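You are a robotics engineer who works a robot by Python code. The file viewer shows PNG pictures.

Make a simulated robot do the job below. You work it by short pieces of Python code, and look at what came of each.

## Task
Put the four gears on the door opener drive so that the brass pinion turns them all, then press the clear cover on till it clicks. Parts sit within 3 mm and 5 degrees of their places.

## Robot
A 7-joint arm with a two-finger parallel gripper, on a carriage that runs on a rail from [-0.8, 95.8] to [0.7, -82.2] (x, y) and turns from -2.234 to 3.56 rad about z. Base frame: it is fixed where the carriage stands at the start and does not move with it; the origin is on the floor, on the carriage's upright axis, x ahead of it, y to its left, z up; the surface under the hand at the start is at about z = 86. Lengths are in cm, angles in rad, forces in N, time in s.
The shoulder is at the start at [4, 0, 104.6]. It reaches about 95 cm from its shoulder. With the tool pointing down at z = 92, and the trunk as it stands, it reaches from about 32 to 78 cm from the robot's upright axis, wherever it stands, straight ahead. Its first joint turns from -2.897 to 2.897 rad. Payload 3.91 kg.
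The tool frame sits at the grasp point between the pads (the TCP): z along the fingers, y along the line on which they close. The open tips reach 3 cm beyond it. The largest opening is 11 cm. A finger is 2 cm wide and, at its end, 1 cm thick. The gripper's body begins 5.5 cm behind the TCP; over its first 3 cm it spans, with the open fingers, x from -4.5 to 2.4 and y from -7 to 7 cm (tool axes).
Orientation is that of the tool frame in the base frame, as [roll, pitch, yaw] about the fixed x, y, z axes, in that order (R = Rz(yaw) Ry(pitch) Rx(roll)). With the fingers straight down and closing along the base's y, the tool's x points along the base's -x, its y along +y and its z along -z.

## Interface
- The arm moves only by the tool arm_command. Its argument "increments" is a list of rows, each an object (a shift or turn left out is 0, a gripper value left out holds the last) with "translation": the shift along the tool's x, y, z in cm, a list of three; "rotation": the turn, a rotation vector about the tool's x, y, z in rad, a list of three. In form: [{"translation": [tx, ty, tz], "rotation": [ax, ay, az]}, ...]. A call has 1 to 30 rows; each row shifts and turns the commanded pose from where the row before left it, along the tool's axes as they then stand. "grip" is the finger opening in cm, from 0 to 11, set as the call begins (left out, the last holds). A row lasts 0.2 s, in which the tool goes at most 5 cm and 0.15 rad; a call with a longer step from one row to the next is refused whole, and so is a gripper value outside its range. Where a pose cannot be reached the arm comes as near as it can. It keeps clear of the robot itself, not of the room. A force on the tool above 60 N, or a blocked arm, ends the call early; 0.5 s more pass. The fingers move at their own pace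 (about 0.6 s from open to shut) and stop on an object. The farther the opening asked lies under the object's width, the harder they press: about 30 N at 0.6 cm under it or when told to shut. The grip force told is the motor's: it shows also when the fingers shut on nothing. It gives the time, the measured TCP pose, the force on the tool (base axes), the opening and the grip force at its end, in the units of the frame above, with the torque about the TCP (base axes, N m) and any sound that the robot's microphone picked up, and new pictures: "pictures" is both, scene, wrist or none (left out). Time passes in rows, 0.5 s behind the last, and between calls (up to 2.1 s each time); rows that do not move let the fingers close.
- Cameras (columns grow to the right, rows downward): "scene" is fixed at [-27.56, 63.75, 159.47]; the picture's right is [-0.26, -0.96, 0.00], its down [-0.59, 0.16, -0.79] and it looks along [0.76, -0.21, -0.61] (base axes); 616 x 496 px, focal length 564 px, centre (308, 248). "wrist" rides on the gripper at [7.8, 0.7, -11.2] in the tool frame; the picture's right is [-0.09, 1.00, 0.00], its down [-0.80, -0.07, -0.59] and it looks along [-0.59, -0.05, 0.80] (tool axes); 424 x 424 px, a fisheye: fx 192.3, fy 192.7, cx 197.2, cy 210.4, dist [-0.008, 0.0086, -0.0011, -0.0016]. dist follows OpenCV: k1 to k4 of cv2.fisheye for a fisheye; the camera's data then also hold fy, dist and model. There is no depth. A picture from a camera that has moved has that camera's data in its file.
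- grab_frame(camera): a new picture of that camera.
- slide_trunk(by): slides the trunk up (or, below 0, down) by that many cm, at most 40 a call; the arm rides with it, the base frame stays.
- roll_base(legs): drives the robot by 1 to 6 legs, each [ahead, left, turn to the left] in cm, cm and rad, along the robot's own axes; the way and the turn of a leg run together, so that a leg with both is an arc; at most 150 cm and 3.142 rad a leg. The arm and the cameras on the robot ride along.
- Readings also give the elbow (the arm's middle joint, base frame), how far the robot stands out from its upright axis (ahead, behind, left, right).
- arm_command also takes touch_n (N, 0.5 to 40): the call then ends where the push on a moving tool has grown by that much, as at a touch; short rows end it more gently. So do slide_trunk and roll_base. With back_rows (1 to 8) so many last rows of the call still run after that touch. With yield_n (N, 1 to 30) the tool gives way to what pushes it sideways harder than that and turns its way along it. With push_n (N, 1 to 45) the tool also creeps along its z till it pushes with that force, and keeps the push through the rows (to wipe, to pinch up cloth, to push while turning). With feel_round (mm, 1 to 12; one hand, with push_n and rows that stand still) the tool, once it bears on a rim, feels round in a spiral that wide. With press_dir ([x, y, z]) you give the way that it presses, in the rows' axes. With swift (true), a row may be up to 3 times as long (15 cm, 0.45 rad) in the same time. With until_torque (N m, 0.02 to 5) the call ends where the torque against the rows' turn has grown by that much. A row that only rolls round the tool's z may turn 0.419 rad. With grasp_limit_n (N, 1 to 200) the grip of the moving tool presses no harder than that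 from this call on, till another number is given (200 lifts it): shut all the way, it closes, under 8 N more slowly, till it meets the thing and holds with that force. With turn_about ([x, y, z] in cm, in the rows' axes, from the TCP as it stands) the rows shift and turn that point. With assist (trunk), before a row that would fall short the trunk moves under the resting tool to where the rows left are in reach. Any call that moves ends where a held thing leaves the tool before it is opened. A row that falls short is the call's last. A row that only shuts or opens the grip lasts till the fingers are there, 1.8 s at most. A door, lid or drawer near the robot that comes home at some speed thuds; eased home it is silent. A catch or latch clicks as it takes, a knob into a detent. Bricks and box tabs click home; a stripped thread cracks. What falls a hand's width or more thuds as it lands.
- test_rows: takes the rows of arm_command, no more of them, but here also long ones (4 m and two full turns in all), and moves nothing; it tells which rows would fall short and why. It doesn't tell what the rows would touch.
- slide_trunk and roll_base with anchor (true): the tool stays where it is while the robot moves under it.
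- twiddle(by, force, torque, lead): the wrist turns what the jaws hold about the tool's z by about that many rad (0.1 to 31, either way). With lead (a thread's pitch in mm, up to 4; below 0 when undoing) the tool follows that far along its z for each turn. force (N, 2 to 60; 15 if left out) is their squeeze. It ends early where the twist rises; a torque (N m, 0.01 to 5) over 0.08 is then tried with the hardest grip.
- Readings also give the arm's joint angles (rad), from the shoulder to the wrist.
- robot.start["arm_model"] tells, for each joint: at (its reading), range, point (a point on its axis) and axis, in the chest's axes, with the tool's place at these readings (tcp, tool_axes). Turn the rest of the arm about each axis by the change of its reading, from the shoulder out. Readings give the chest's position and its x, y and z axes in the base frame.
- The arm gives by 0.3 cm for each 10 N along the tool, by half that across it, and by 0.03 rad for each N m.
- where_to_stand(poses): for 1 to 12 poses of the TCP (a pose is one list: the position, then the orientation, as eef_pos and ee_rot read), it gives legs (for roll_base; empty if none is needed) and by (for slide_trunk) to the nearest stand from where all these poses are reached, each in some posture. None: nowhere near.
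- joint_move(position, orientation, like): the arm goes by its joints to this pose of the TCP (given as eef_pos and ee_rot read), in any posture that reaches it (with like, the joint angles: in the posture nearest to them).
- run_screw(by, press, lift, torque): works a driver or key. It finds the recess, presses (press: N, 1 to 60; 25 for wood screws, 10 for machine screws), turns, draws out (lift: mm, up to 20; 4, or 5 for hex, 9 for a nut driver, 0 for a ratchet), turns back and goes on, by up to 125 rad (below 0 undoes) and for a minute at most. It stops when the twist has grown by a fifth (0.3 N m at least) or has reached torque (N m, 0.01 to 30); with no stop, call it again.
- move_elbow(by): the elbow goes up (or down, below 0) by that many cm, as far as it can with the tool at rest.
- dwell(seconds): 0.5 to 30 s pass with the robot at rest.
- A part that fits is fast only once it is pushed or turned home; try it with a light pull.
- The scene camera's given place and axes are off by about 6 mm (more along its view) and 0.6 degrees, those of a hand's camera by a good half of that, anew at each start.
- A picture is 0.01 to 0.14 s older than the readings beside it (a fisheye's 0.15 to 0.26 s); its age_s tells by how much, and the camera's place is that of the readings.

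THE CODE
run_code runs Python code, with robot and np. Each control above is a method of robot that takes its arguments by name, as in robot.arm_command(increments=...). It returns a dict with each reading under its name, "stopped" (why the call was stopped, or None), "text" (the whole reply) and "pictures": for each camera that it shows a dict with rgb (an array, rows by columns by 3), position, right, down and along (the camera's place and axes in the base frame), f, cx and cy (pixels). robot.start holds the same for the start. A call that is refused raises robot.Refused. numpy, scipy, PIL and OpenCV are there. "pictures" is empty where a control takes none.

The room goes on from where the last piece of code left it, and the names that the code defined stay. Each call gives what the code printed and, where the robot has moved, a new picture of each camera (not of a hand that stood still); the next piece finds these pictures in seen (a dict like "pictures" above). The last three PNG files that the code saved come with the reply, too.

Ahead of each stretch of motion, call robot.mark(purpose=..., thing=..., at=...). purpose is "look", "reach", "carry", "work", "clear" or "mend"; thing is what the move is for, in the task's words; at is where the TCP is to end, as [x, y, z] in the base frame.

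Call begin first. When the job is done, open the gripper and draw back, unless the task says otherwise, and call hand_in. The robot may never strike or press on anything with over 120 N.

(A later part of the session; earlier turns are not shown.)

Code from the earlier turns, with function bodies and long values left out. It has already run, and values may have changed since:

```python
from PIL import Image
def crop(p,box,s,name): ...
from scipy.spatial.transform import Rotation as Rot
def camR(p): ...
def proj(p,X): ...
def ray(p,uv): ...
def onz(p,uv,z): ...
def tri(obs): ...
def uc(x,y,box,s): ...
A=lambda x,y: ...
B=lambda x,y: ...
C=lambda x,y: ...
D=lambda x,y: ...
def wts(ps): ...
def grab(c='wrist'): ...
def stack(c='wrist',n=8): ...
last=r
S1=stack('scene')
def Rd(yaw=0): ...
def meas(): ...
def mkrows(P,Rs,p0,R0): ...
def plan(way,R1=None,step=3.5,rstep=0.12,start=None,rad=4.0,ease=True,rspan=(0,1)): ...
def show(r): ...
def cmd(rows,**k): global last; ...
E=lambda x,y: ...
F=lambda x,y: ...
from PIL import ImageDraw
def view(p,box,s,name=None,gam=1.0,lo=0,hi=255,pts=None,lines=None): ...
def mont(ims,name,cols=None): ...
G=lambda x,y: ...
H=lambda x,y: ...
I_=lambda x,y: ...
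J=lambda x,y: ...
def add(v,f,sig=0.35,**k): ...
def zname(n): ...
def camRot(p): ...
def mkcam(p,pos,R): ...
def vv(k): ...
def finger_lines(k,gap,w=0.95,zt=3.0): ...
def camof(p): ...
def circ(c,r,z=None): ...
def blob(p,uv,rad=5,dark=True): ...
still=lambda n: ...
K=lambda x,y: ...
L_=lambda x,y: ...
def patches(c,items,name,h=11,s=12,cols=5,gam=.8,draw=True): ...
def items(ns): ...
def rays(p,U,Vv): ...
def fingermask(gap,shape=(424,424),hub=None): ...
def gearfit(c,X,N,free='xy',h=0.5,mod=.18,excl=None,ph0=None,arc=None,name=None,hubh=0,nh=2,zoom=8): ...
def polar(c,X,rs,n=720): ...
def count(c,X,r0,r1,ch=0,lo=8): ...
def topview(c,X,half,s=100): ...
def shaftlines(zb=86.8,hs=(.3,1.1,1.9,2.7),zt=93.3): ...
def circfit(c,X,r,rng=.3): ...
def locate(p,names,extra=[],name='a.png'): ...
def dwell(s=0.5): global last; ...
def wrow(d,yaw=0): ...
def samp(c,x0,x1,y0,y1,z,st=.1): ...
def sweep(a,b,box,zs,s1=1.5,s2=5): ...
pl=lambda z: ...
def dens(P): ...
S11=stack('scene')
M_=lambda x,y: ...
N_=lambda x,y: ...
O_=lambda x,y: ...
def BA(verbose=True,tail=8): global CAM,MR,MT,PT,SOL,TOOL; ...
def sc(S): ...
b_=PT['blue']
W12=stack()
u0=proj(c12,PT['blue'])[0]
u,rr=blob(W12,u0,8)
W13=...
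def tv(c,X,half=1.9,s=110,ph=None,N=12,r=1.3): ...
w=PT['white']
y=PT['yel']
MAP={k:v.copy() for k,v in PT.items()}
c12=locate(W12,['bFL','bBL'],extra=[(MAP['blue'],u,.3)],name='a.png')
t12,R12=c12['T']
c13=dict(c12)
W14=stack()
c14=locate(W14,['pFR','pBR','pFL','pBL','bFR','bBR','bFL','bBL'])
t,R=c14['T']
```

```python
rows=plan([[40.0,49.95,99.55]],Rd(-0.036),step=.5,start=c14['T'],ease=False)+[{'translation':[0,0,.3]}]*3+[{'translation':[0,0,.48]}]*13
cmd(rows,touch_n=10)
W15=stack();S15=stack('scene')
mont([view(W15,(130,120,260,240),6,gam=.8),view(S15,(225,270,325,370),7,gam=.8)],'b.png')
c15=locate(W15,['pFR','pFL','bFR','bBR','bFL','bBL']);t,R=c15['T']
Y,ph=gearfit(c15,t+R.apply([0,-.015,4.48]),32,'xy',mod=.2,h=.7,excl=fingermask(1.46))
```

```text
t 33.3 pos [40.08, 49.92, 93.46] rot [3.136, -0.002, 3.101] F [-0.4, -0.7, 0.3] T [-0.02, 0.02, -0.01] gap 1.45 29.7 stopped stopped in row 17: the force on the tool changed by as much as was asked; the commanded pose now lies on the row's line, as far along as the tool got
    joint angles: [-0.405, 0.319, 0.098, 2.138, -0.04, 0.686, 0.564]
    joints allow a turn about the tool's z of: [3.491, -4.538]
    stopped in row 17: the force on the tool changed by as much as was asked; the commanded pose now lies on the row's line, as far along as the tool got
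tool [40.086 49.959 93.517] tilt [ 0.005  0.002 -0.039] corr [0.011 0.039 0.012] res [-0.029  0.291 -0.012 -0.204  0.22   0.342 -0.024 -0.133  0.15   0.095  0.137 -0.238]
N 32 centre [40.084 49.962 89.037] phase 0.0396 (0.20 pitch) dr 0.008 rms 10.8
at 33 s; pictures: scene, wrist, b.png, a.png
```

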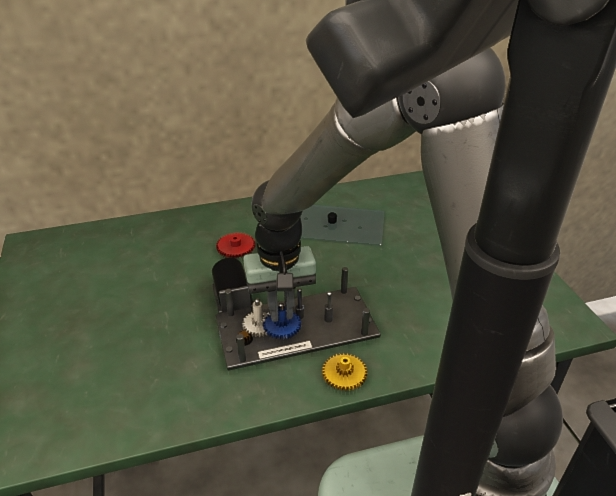

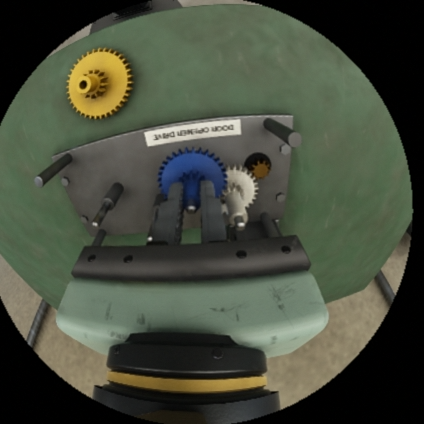

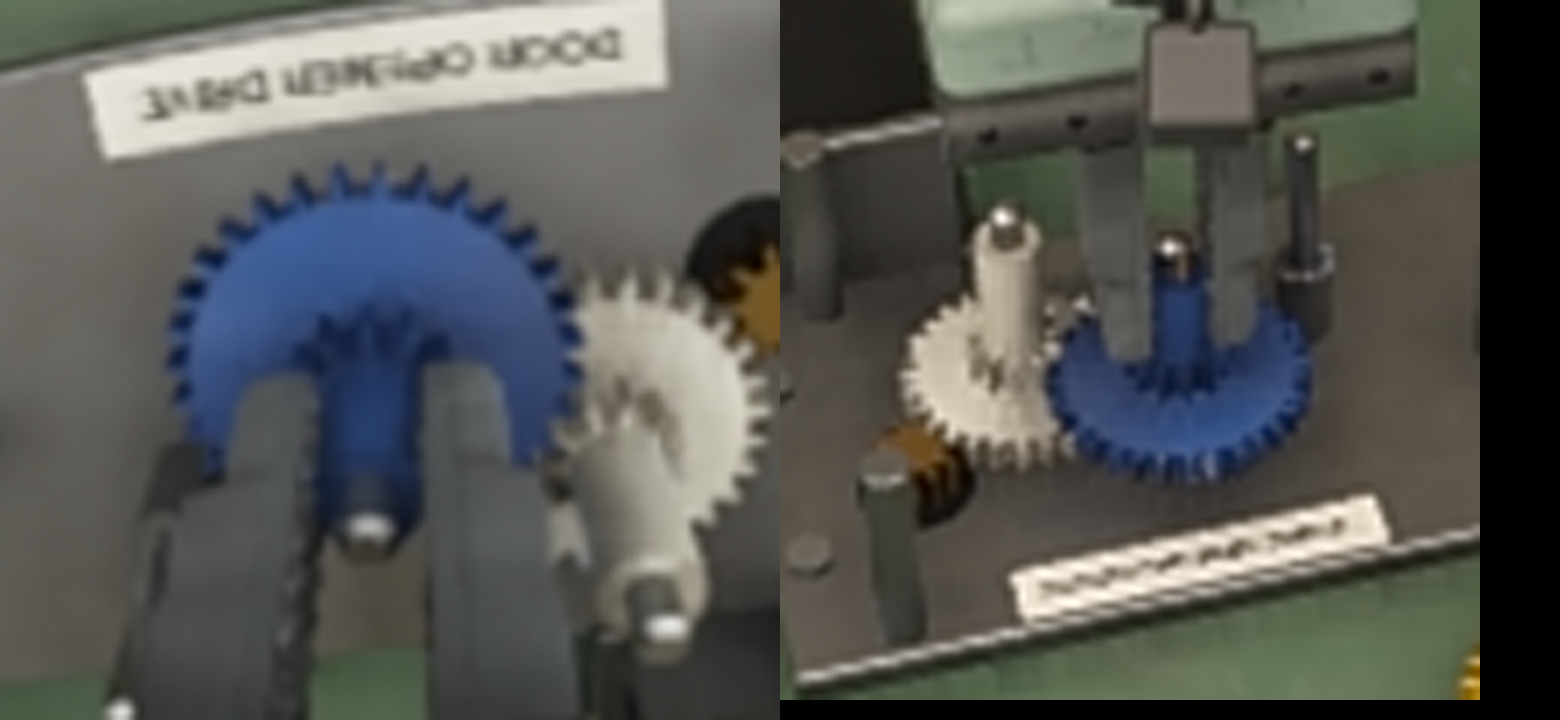

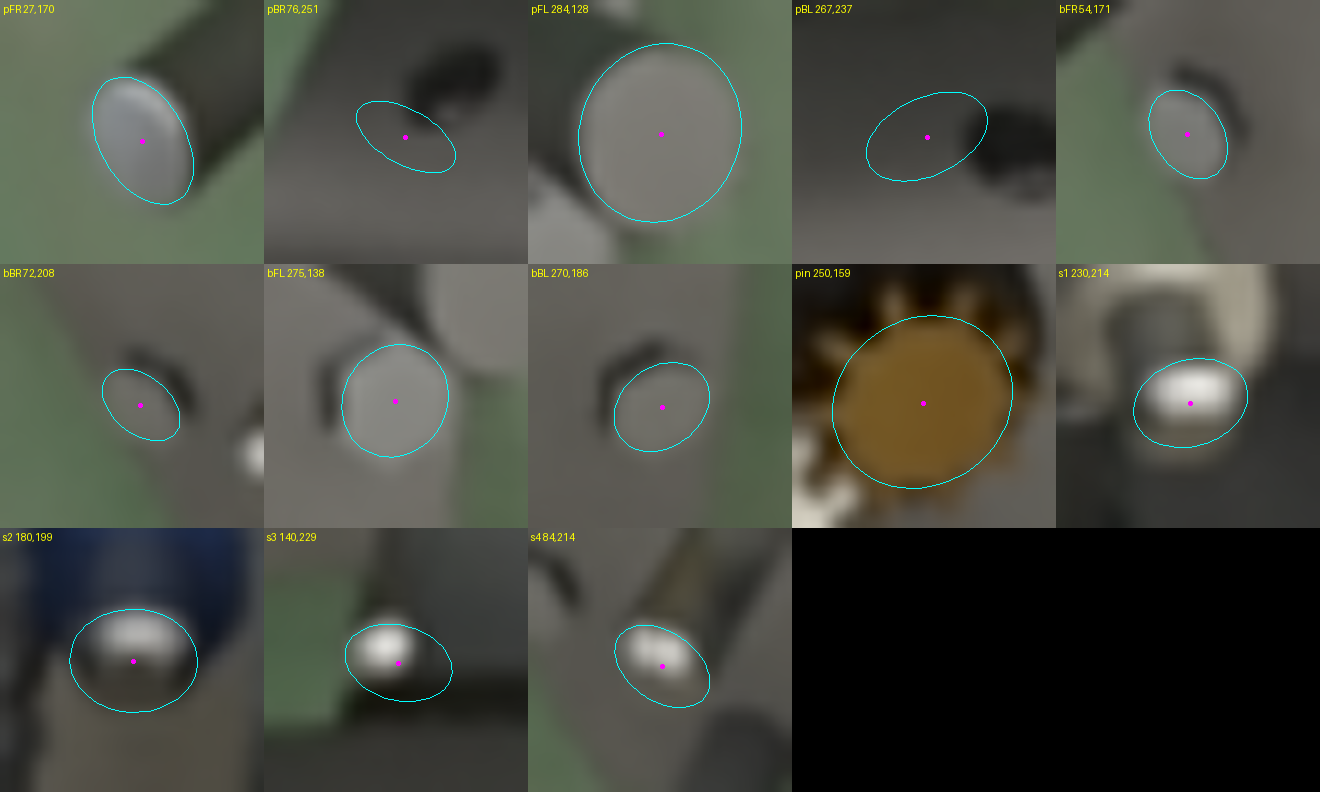

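```python
robot.mark(purpose="clear",thing="blue gear",at=[40.08,49.95,99])
cmd(still(1),grip=3.5)
assert last['finger_gap']>3
W16=stack();c16=locate(W16,['pFR','pFL','bFR','bBR','bFL','bBL'],name=None)
robot.mark(purpose="reach",thing="yellow gear",at=[28.9,42.0,91.1])
rows=plan([[40.08,49.96,99.5],[28.95,42.0,99.0],[28.95,42.0,93.8]],Rd(0),start=c16['T'],rad=3.0,rspan=(.15,.9),step=2.8)
tr=robot.test_rows(increments=rows)['text'];print(tr)
if tr.startswith('every row'):
    cmd(rows)
    W17=stack();S17=stack('scene');c17=locate(W17,['pFR','pFL','bFL'],extra=[(MAP['yel'],blob(W17,proj(camof(W17),MAP['yel'])[0],7)[0],.4)])
    mont([view(W17,(130,110,260,240),6,gam=.8),view(S17,(225,270,325,370),7,gam=.8)],'b.png')
```

```text
t 33.8 pos [40.09, 49.92, 93.46] rot [3.136, -0.002, 3.101] F [-0.5, -0.8, -0.1] T [0.01, 0.04, 0.0] gap 3.45 0.1 stopped None
    mean force: [-0.06, -0.46, 0.12]
    joint angles: [-0.405, 0.319, 0.098, 2.138, -0.04, 0.684, 0.564]
    joints allow a turn about the tool's z of: [3.491, -4.538]
tool [40.093 49.963 93.52 ] tilt [ 0.005  0.002 -0.04 ] corr [0.01  0.043 0.015] res [-0.052  0.274  0.038 -0.113  0.204  0.336 -0.027 -0.139  0.085  0.055  0.17  -0.316]
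every row is in reach
t 36.5 pos [28.97, 41.84, 93.77] rot [3.14, 0.004, 3.14] F [0.4, -0.1, -1.3] T [0.02, 0.02, 0.0] gap 3.45 0.0 stopped None
    joint angles: [-0.342, 0.028, 0.08, 2.539, -0.005, 0.571, 0.424]
    joints allow a turn about the tool's z of: [2.443, -3.316]
tool [28.906 41.864 93.763] tilt [ 0.002 -0.003 -0.001] corr [-0.062  0.005 -0.011] res [-2.261 -1.398 -0.01   0.11   1.84  -1.861  0.266  1.029]
at 36 s; pictures: scene, wrist, a.png, b.png
```

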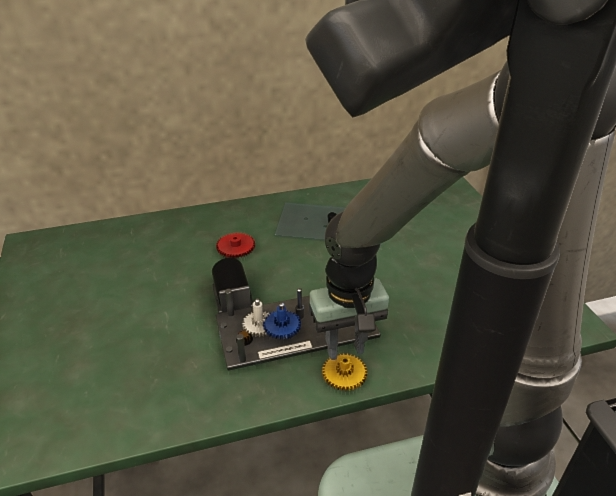

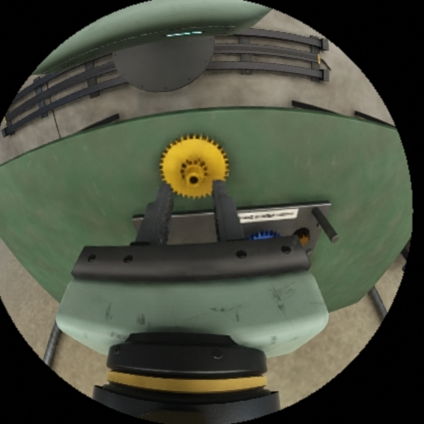

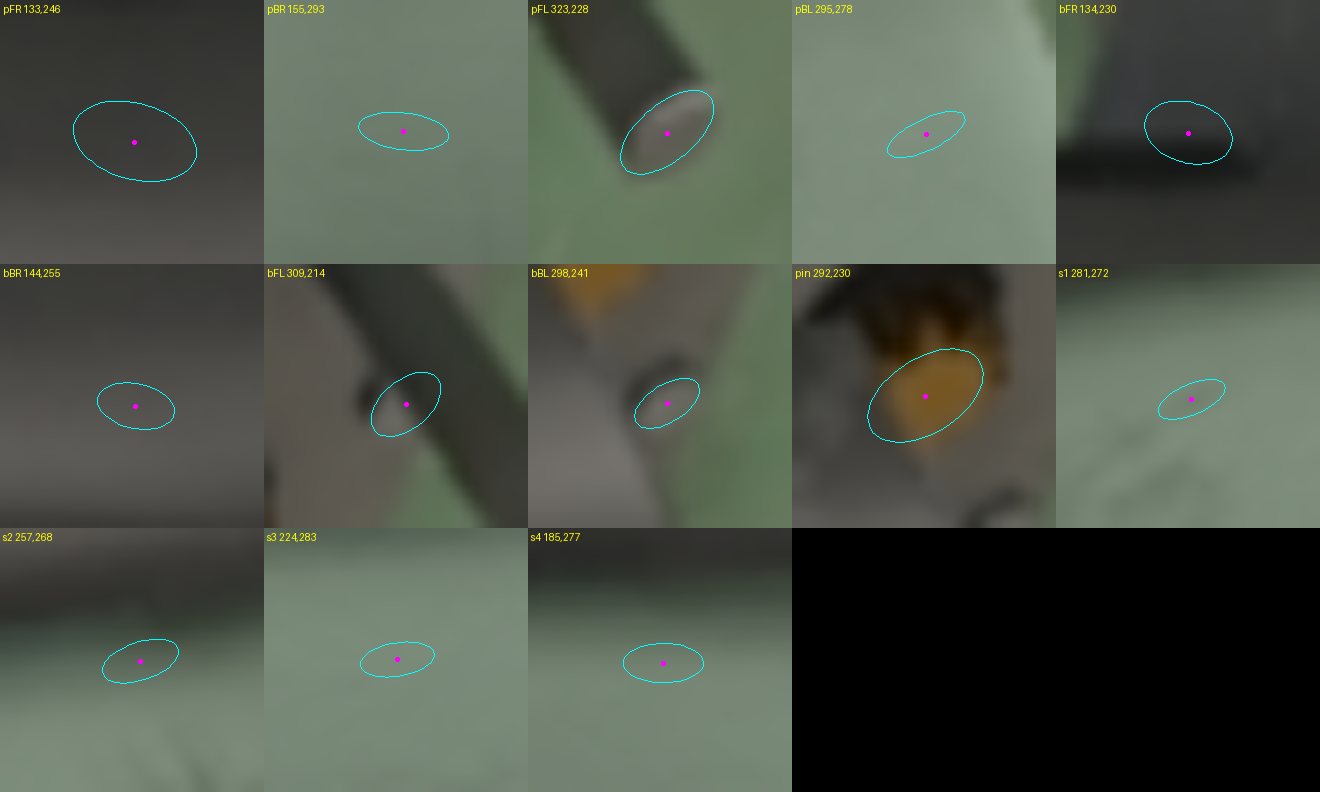

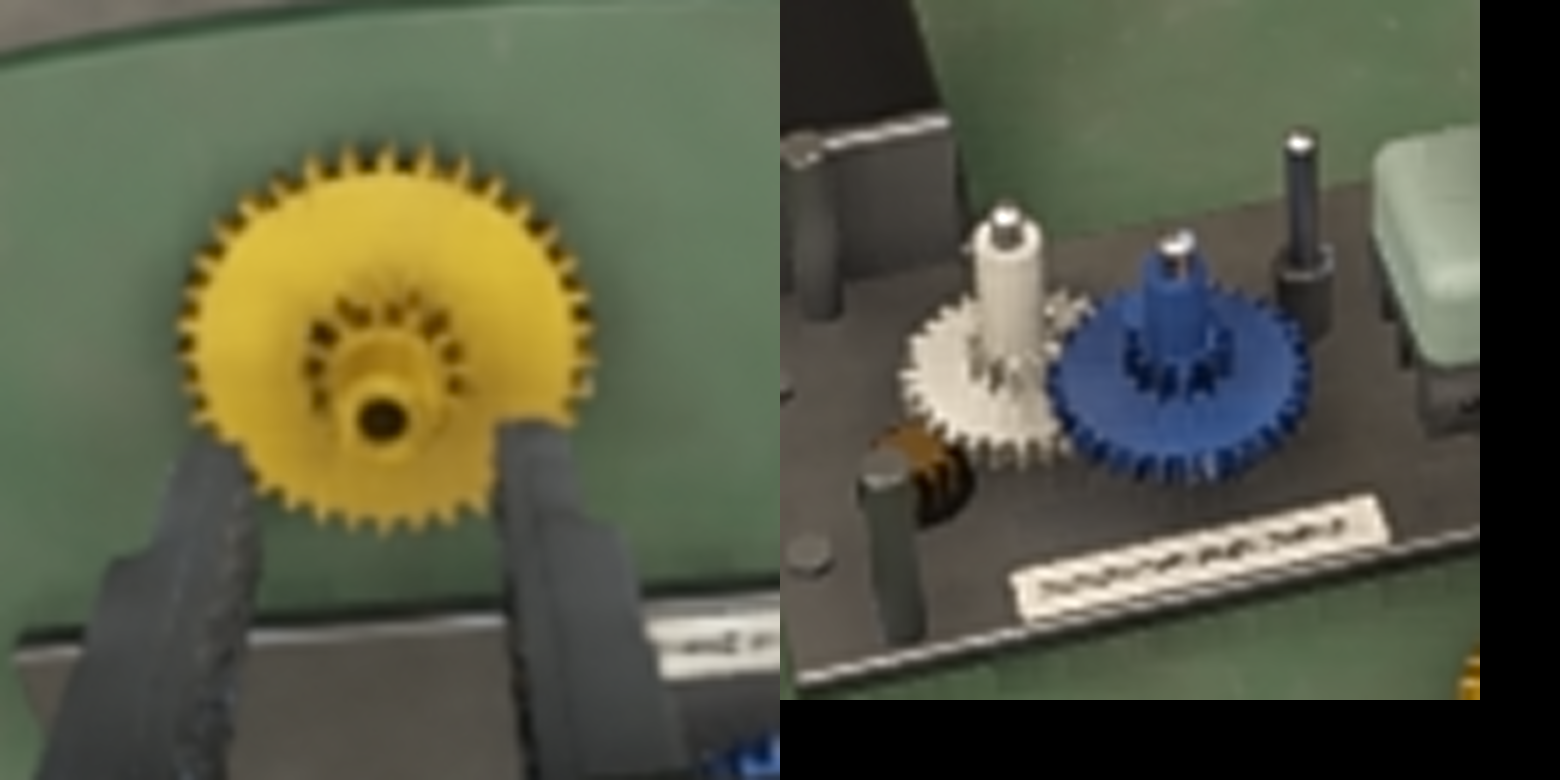

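```python
uy=blob(W17,proj(camof(W17),MAP['yel'])[0],7)[0]
c17=locate(W17,['pFL','bBL'],extra=[(MAP['yel'],uy,.4)],name=None)
y=MAP['yel'];print(onz(c17,uy,89.05))
Y,_=gearfit(c17,[y[0],y[1],86.7],36,'xy',mod=.2,h=.7,excl=fingermask(3.45))
for N in(12,13): gearfit(c17,[Y[0],Y[1],87.8],N,'z',mod=.2,h=.9,nh=1,arc=(np.pi,1.9));gearfit(c16,[Y[0],Y[1],87.8],N,'z',mod=.2,h=.9,nh=1,arc=(1.2,1.9))
rows=plan([[Y[0],Y[1],92.5],[Y[0],Y[1],91.2]],Rd(0),step=1.2,start=c17['T'],rad=1)
tr=robot.test_rows(increments=rows)['text'];print(tr)
if tr.startswith('every row'):
    cmd(rows)
    W18=stack();uy=blob(W18,proj(camof(W18),MAP['yel'])[0],7.5)[0]
    c18=locate(W18,['pFL'],extra=[(np.r_[Y[:2],89.03],uy,.4)]);t18,R18=c18['T']
    Y18,_=gearfit(c18,Y,36,'xy',mod=.2,h=.7,excl=fingermask(3.45));print(R18.inv().apply(Y18-t18))
    S18=stack('scene')
    mont([view(W18,(130,110,260,240),6,gam=.8),view(S18,(310,325,380,395),11,gam=.8)],'b.png')
```

```text
tool [28.968 41.89  93.771] tilt [ 0.001 -0.003 -0.001] corr [-0.001  0.032 -0.002] res [-0.067 -0.135  0.984 -0.678 -0.041  0.437]
[28.843 42.007 89.05 ]
N 36 centre [28.79  42.019 86.7  ] phase 0.0776 (0.44 pitch) dr -0.024 rms 9.0
N 12 centre [28.79  42.019 87.533] phase 0.0192 (0.04 pitch) dr 0.044 rms 9.2
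N 12 centre [28.79  42.019 87.53 ] phase 0.1153 (0.22 pitch) dr 0.004 rms 16.0
N 13 centre [28.79  42.019 87.773] phase 0.2509 (0.52 pitch) dr -0.024 rms 8.3
N 13 centre [28.79  42.019 87.718] phase 0.2171 (0.45 pitch) dr -0.087 rms 16.4
every row is in reach
t 37.5 pos [28.86, 42.21, 91.15] rot [-3.138, 0.001, -3.139] F [-1.1, -0.3, -0.3] T [0.01, 0.01, 0.0] gap 3.45 0.2 stopped None
    joint angles: [-0.353, 0.11, 0.086, 2.559, -0.031, 0.473, 0.457]
    joints allow a turn about the tool's z of: [2.618, -4.538]
tool [28.797 42.184 91.165] tilt [-0.004 -0.001  0.004] corr [-0.069 -0.022  0.016] res [ 0.701 -0.061 -0.474 -0.081]
N 36 centre [28.694 42.092 86.7  ] phase 0.0744 (0.43 pitch) dr -0.061 rms 9.3
[ 0.108 -0.076  4.465]
at 38 s; pictures: scene, wrist, a.png, b.png
```

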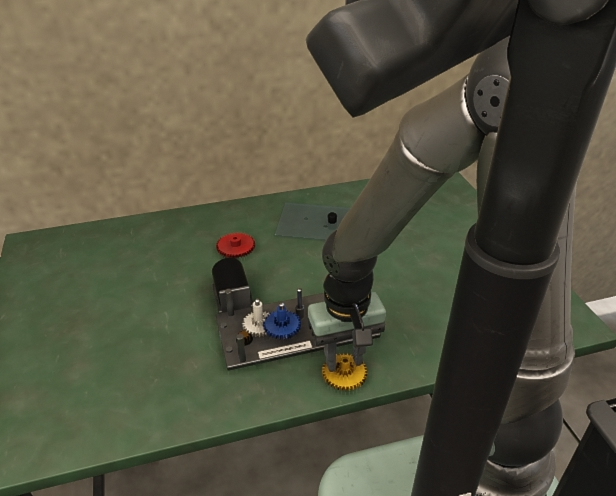

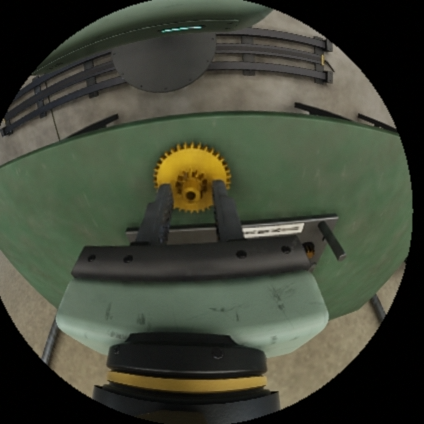

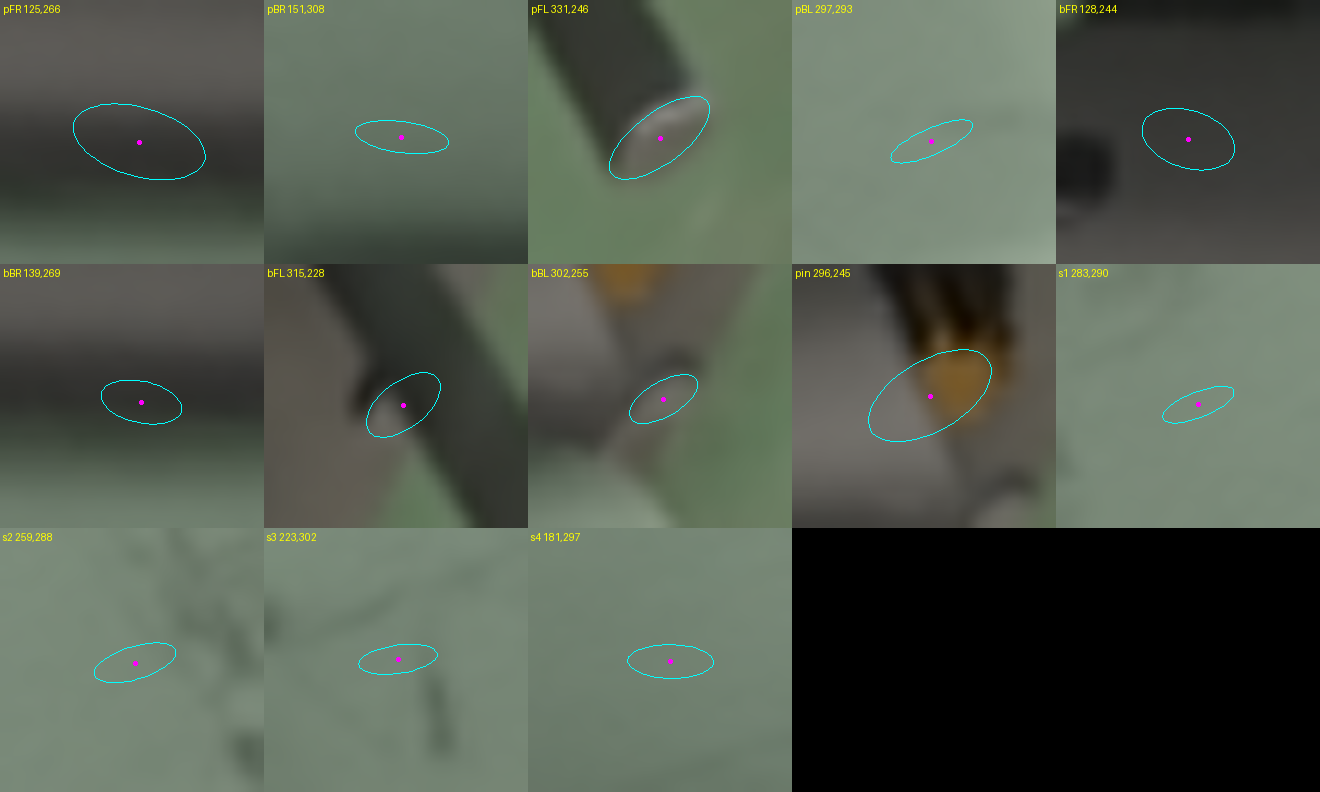

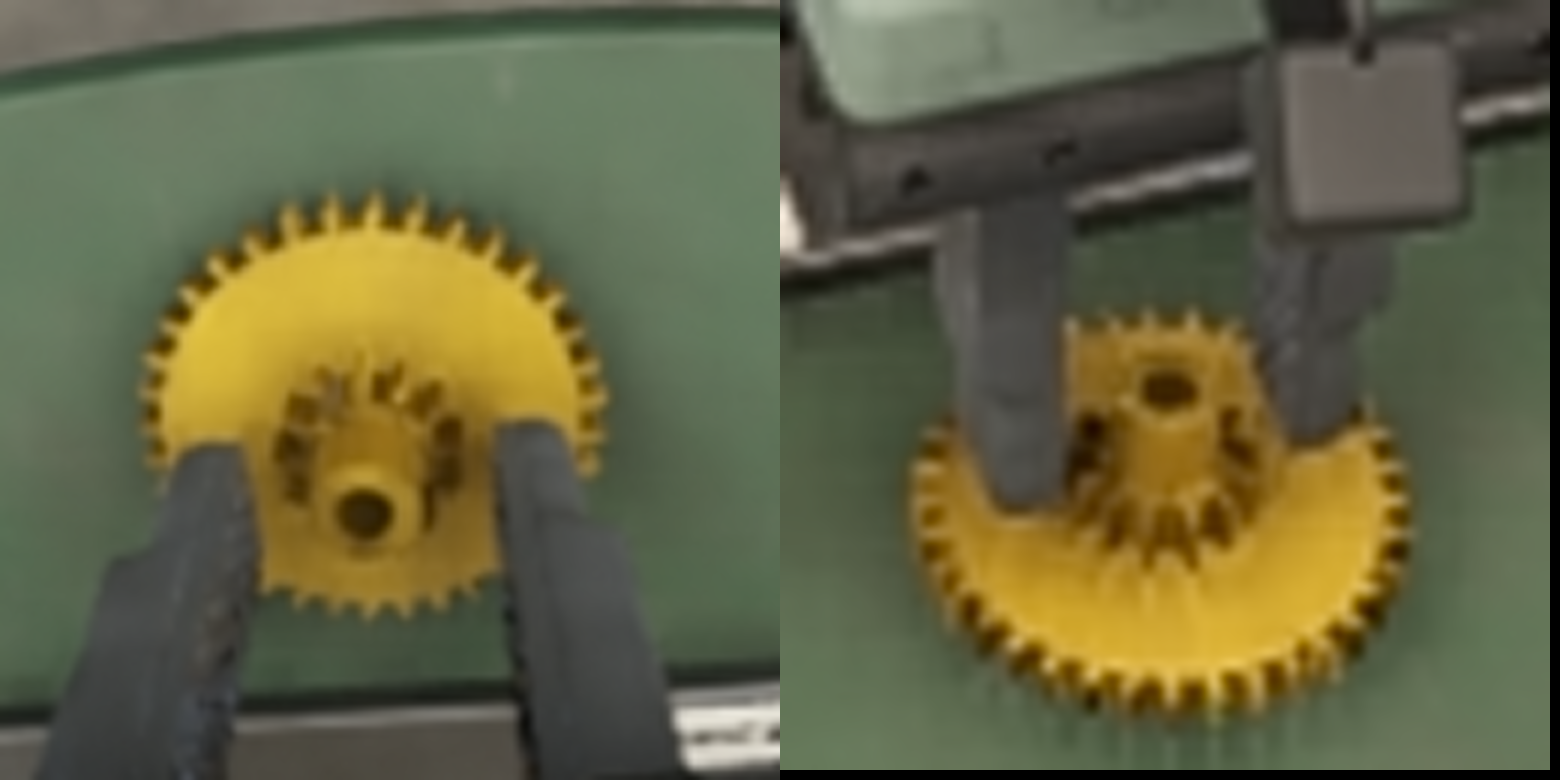

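```python
cmd(still(3),grip=0)
W19=stack();c19=dict(c18);c19['avg']=W19['avg']
Y19,ph=gearfit(c19,Y18,36,'xy',mod=.2,h=.7,excl=fingermask(1.46));gl=R18.inv().apply(Y19-t18);print(gl)
assert 1.3<last['finger_gap']<1.6
yaw=0.040-(ph-0.004);print(yaw)
robot.mark(purpose="carry",thing="yellow gear",at=[42.9,46.0,94.5])
tg=np.array([42.86,46.0,99.8])+[gl[0],-gl[1],0]
rows=plan([[28.85,42.18,101.5],[tg[0],tg[1],101.8],tg],Rd(yaw),start=c18['T'],rad=3.5,step=2.8)
tr=robot.test_rows(increments=rows)['text'];print(tr)
cmd(rows)
W20=stack();c20=locate(W20,['pFR','pBR','pFL','pBL','bFR','bBR','bFL','bBL']);t,R=c20['T']
Y,ph=gearfit(c20,t+R.apply(gl),36,'xy',mod=.2,h=.7,excl=fingermask(1.46));print(R.inv().apply(Y-t))
mont([view(W19,(130,110,260,240),6,gam=.8),view(W20,(130,110,260,240),6,gam=.8)],'b.png')
```

```text
t 38.5 pos [28.86, 42.2, 91.17] rot [-3.14, 0.001, -3.139] F [-0.8, -1.0, 0.6] T [0.0, 0.01, -0.02] gap 1.49 30.5 stopped None
    mean force: [0.17, 0.12, -0.11]
    joint angles: [-0.353, 0.108, 0.086, 2.56, -0.03, 0.473, 0.456]
    joints allow a turn about the tool's z of: [2.618, -4.538]
N 36 centre [28.703 42.157 86.7  ] phase 0.0785 (0.45 pitch) dr -0.020 rms 8.6
[ 0.099 -0.01   4.465]
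-0.03450843707350685
every row is in reach
t 41.4 pos [43.02, 45.99, 99.89] rot [-3.137, -0.002, 3.11] F [0.5, -0.9, -1.1] T [0.02, 0.01, -0.01] gap 1.49 29.8 stopped None
    joint angles: [-0.318, 0.23, 0.066, 2.044, -0.024, 0.871, 0.426]
    joints allow a turn about the tool's z of: [2.793, -4.363]
tool [43.015 45.928 99.914] tilt [-0.005  0.002 -0.032] corr [ 0.013 -0.062  0.022] res [-0.393  0.199  0.023  0.017  0.035 -0.169 -0.035  0.052 -0.056  0.205  0.152 -0.268 -0.059  0.065 -0.042  0.055]
N 36 centre [42.892 45.902 95.449] phase 0.0456 (0.26 pitch) dr -0.024 rms 12.2
[ 0.114 -0.008  4.465]
at 41 s; pictures: scene, wrist, a.png, b.png
```

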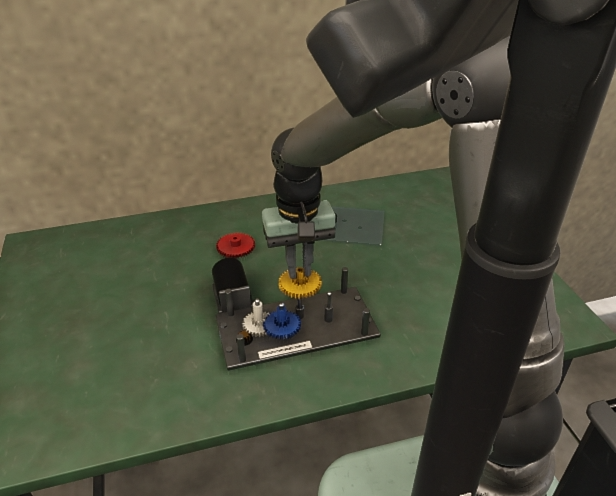

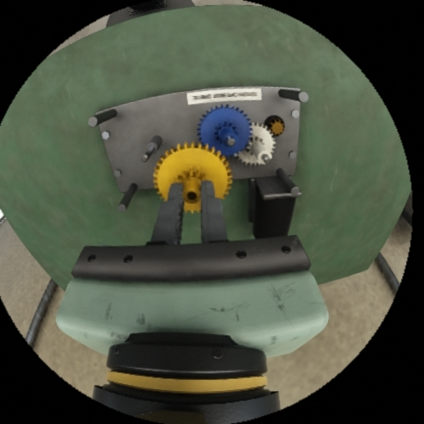

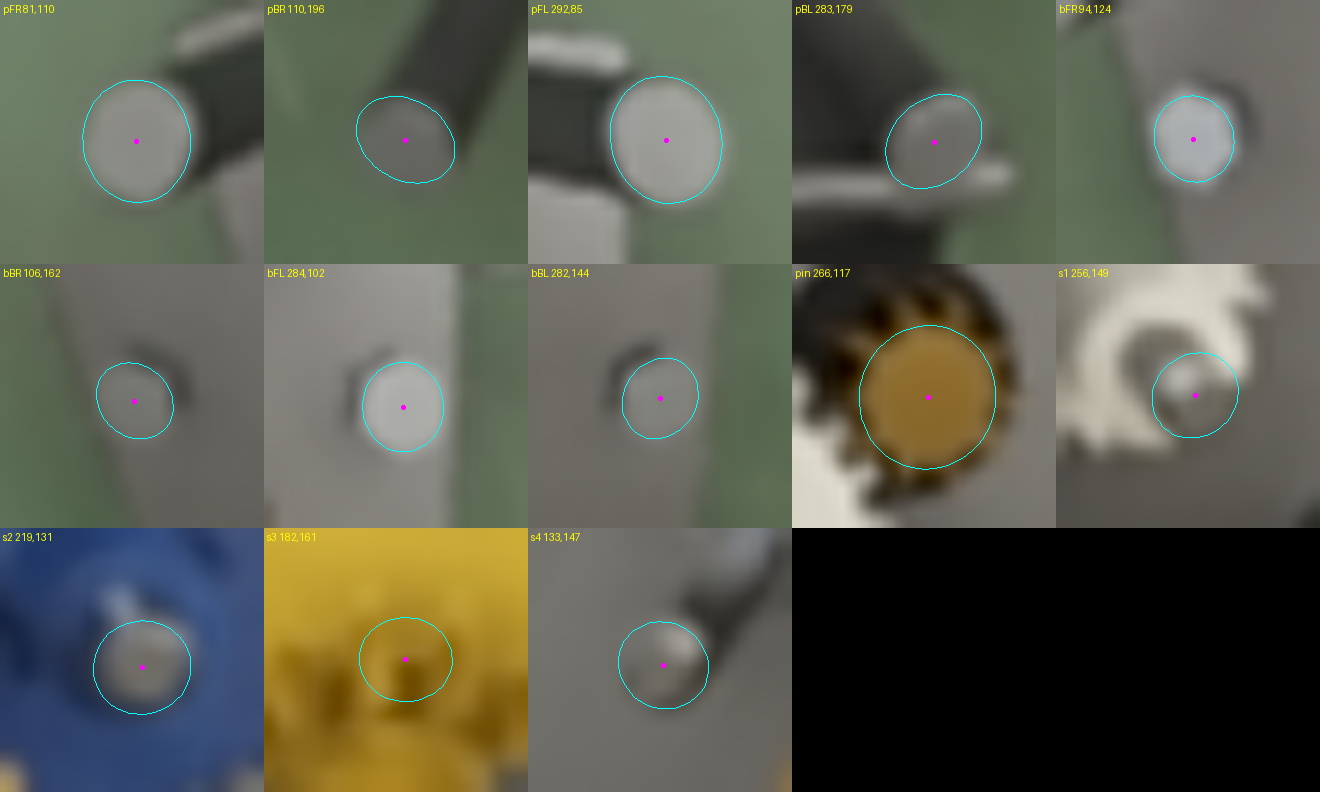

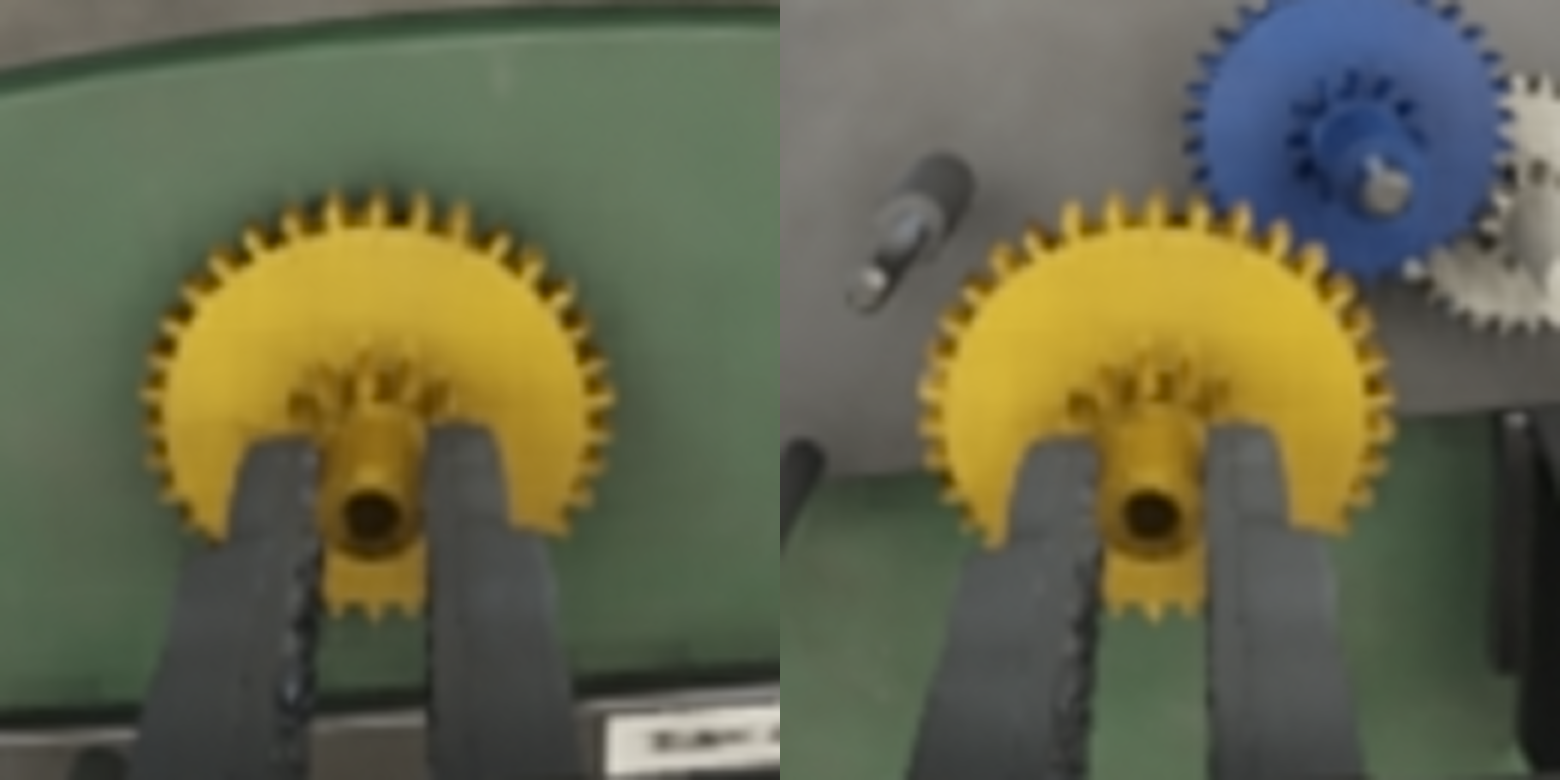

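```python
_,pb=gearfit(c20,[40.07,49.95,89.05],32,'xy',mod=.2,h=.7,arc=(np.pi,1.7))
gearfit(c20,[40.07,49.95,90.1],12,'z',mod=.2,h=.9,nh=0,arc=(3.9,1.7))
assert abs(pb-.04)<.015
rows=plan([[42.96,45.99,99.65]],Rot.from_rotvec([-.003,0,0])*Rd(-0.036),step=.5,start=c20['T'],ease=False)+[{'translation':[0,0,.3]}]*3+[{'translation':[0,0,.48]}]*11
cmd(rows,touch_n=9)
W21=stack();S21=stack('scene')
mont([view(W21,(130,120,260,240),6,gam=.8),view(S21,(240,260,340,360),7,gam=.8)],'b.png')
c21=locate(W21,['pFR','pFL','bFR','bBR','bFL','bBL']);t,R=c21['T']
Y,ph=gearfit(c21,t+R.apply(gl),36,'xy',mod=.2,h=.7,excl=fingermask(1.46));print(R.inv().apply(Y-t))
```

```text
N 32 centre [40.073 49.998 89.05 ] phase 0.0402 (0.20 pitch) dr -0.013 rms 8.7
N 12 centre [40.07 49.95 90.15] phase 0.4675 (0.89 pitch) dr -0.026 rms 10.1
t 44.9 pos [42.89, 46.05, 94.55] rot [3.138, 0.002, 3.1] F [-0.7, 0.3, 0.3] T [-0.02, 0.04, 0.0] gap 1.49 30.6 stopped stopped in row 15: the force on the tool changed by as much as was asked; the commanded pose now lies on the row's line, as far along as the tool got
    joint angles: [-0.321, 0.318, 0.063, 2.101, -0.026, 0.721, 0.436]
    joints allow a turn about the tool's z of: [3.665, -4.363]
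    stopped in row 15: the force on the tool changed by as much as was asked; the commanded pose now lies on the row's line, as far along as the tool got
tool [42.919 46.01  94.538] tilt [ 0.004 -0.002 -0.041] corr [ 0.013 -0.04  -0.025] res [ 0.109  0.232 -0.145 -0.108  0.002  0.142 -0.11  -0.246  0.033 -0.003 -0.074 -0.006]
N 36 centre [42.821 46.01  90.073] phase 0.0326 (0.19 pitch) dr -0.022 rms 11.7
[ 0.105 -0.02   4.465]
at 45 s; pictures: scene, wrist, b.png, a.png
```

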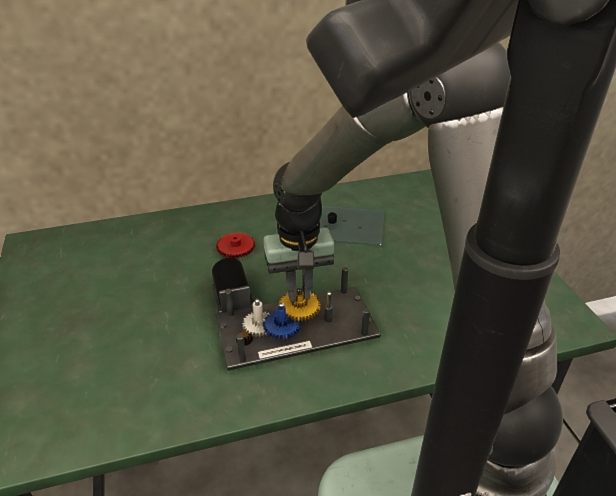

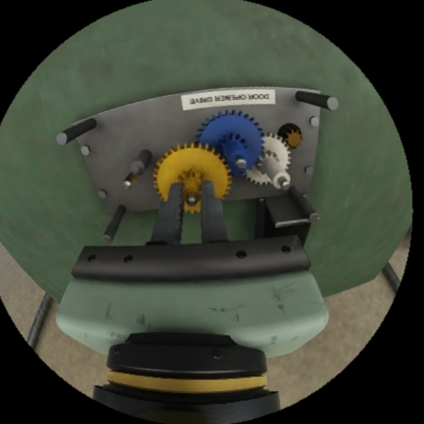

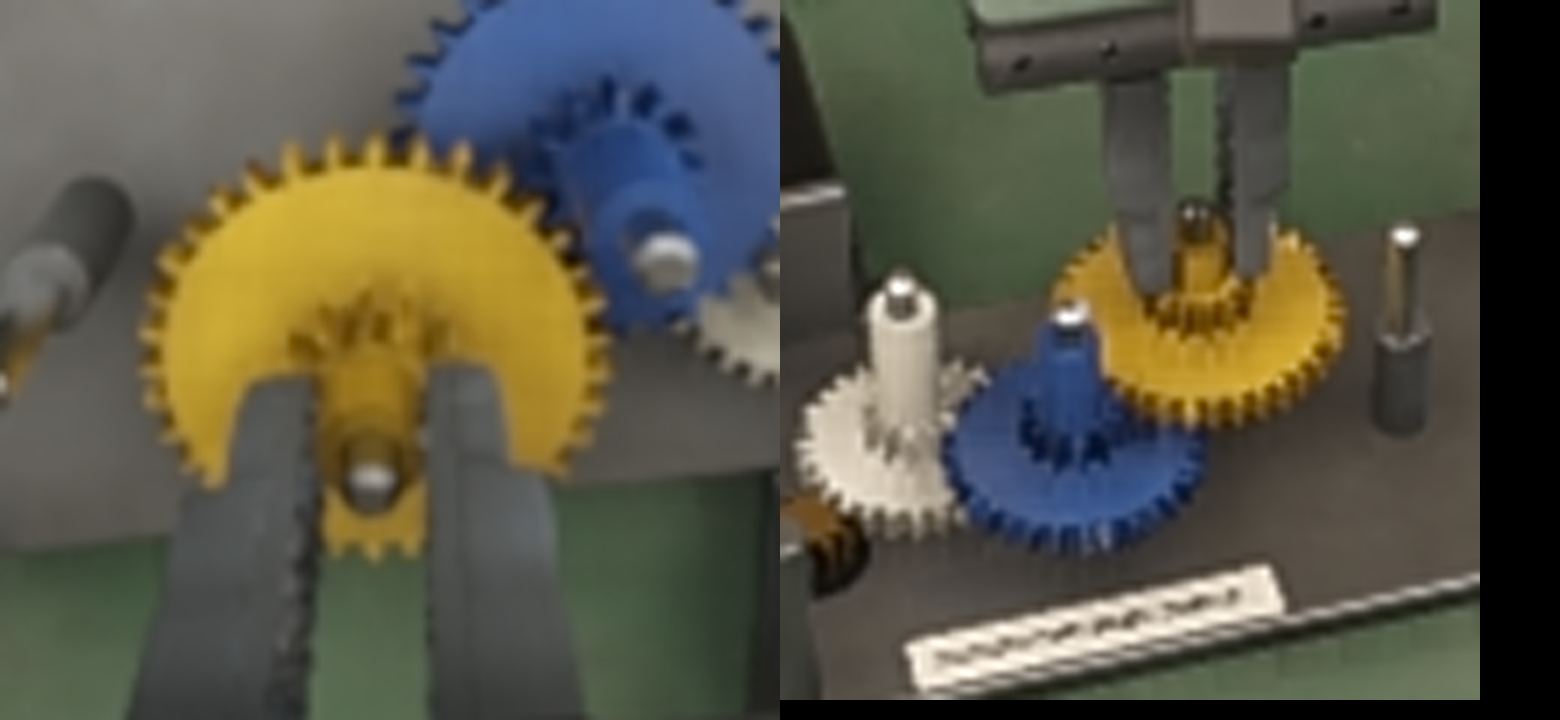

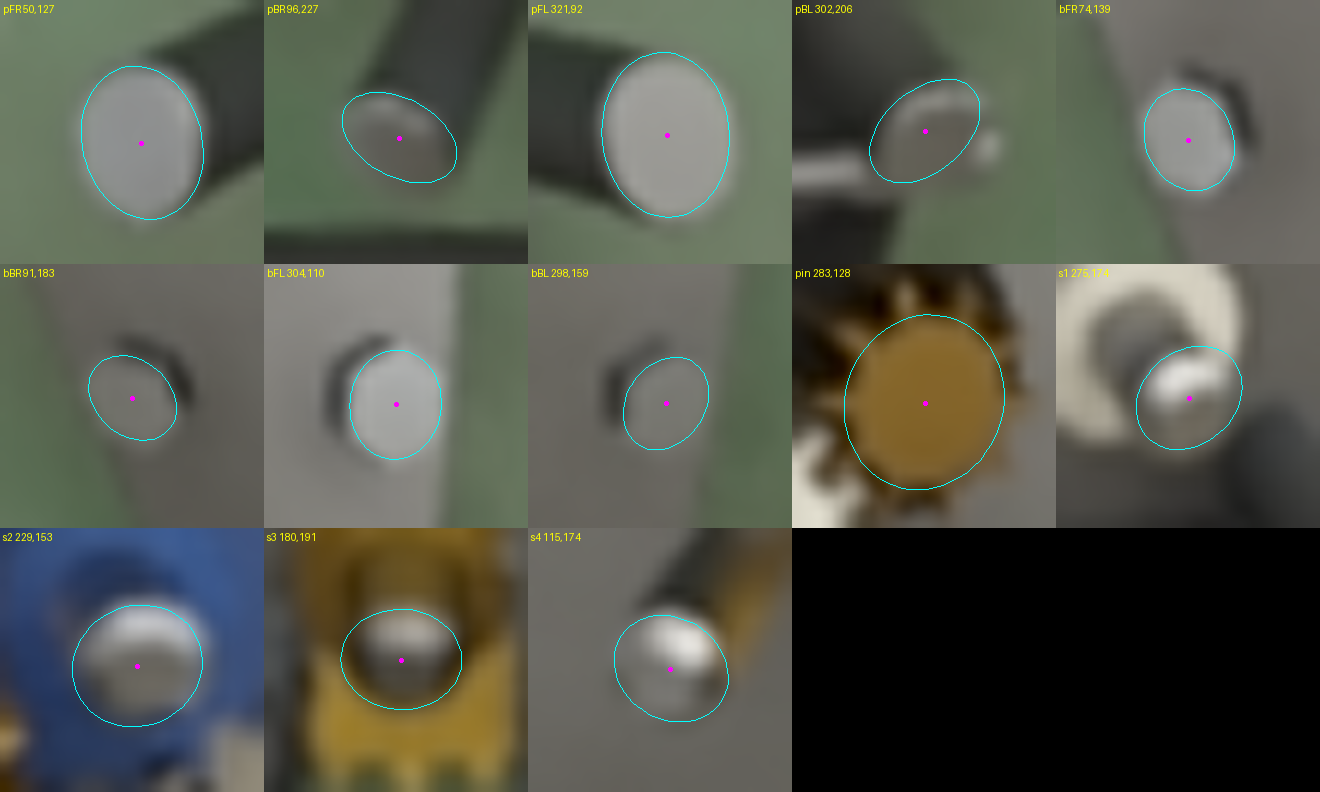

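```python
robot.mark(purpose="clear",thing="yellow gear",at=[42.9,46.0,99.5])
cmd(still(1),grip=3.5)
assert last['finger_gap']>3
W22=stack();c22=locate(W22,['pFR','pFL','bFR','bBR','bFL','bBL'],name=None)
robot.mark(purpose="reach",thing="red gear",at=[67.75,53.67,90.0])
rows=plan([[42.92,46.01,100],[67.75,53.67,98.5],[67.75,53.67,92.9]],Rd(0),start=c22['T'],rad=4.0,rspan=(.15,.9),step=3.2)
tr=robot.test_rows(increments=rows+[{'translation':[0,0,3]}])['text'];print(tr)
if tr.startswith('every row'):
    cmd(rows)
    W23=stack();S23=stack('scene');c23=camof(W23)
    rd=MAP['red'];Y,ph=gearfit(c23,[rd[0],rd[1],86.7],40,'xy',mod=.2,h=.7,excl=fingermask(3.5))
    mont([view(W23,(130,110,260,240),6,gam=.8),view(S23,(225,260,345,370),7,gam=.8)],'b.png')
```

```text
t 45.5 pos [42.89, 45.9, 94.5] rot [3.138, 0.002, 3.1] F [0.5, 0.2, -0.4] T [-0.01, -0.02, -0.01] gap 3.46 0.1 stopped None
    mean force: [0.41, -0.52, 0.25]
    joint angles: [-0.319, 0.316, 0.063, 2.103, -0.026, 0.721, 0.435]
    joints allow a turn about the tool's z of: [3.665, -4.363]
tool [42.911 45.899 94.52 ] tilt [ 0.004 -0.002 -0.041] corr [ 0.023 -0.017 -0.045] res [ 0.021  0.257 -0.24  -0.264  0.218  0.149  0.059 -0.3    0.107  0.087 -0.094  0.087]
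every row is in reach
t 48.8 pos [67.67, 54.01, 92.78] rot [-3.138, -0.006, -3.14] F [0.2, -0.1, 0.0] T [-0.04, 0.0, 0.02] gap 3.46 0.0 stopped None
    joint angles: [-0.326, 0.965, 0.056, 0.986, -0.051, 1.197, 0.37]
    joints allow a turn about the tool's z of: [2.967, -3.665]
N 40 centre [67.652 53.815 86.7  ] phase 0.1187 (0.76 pitch) dr -0.106 rms 6.5
at 49 s; pictures: scene, wrist, b.png
```

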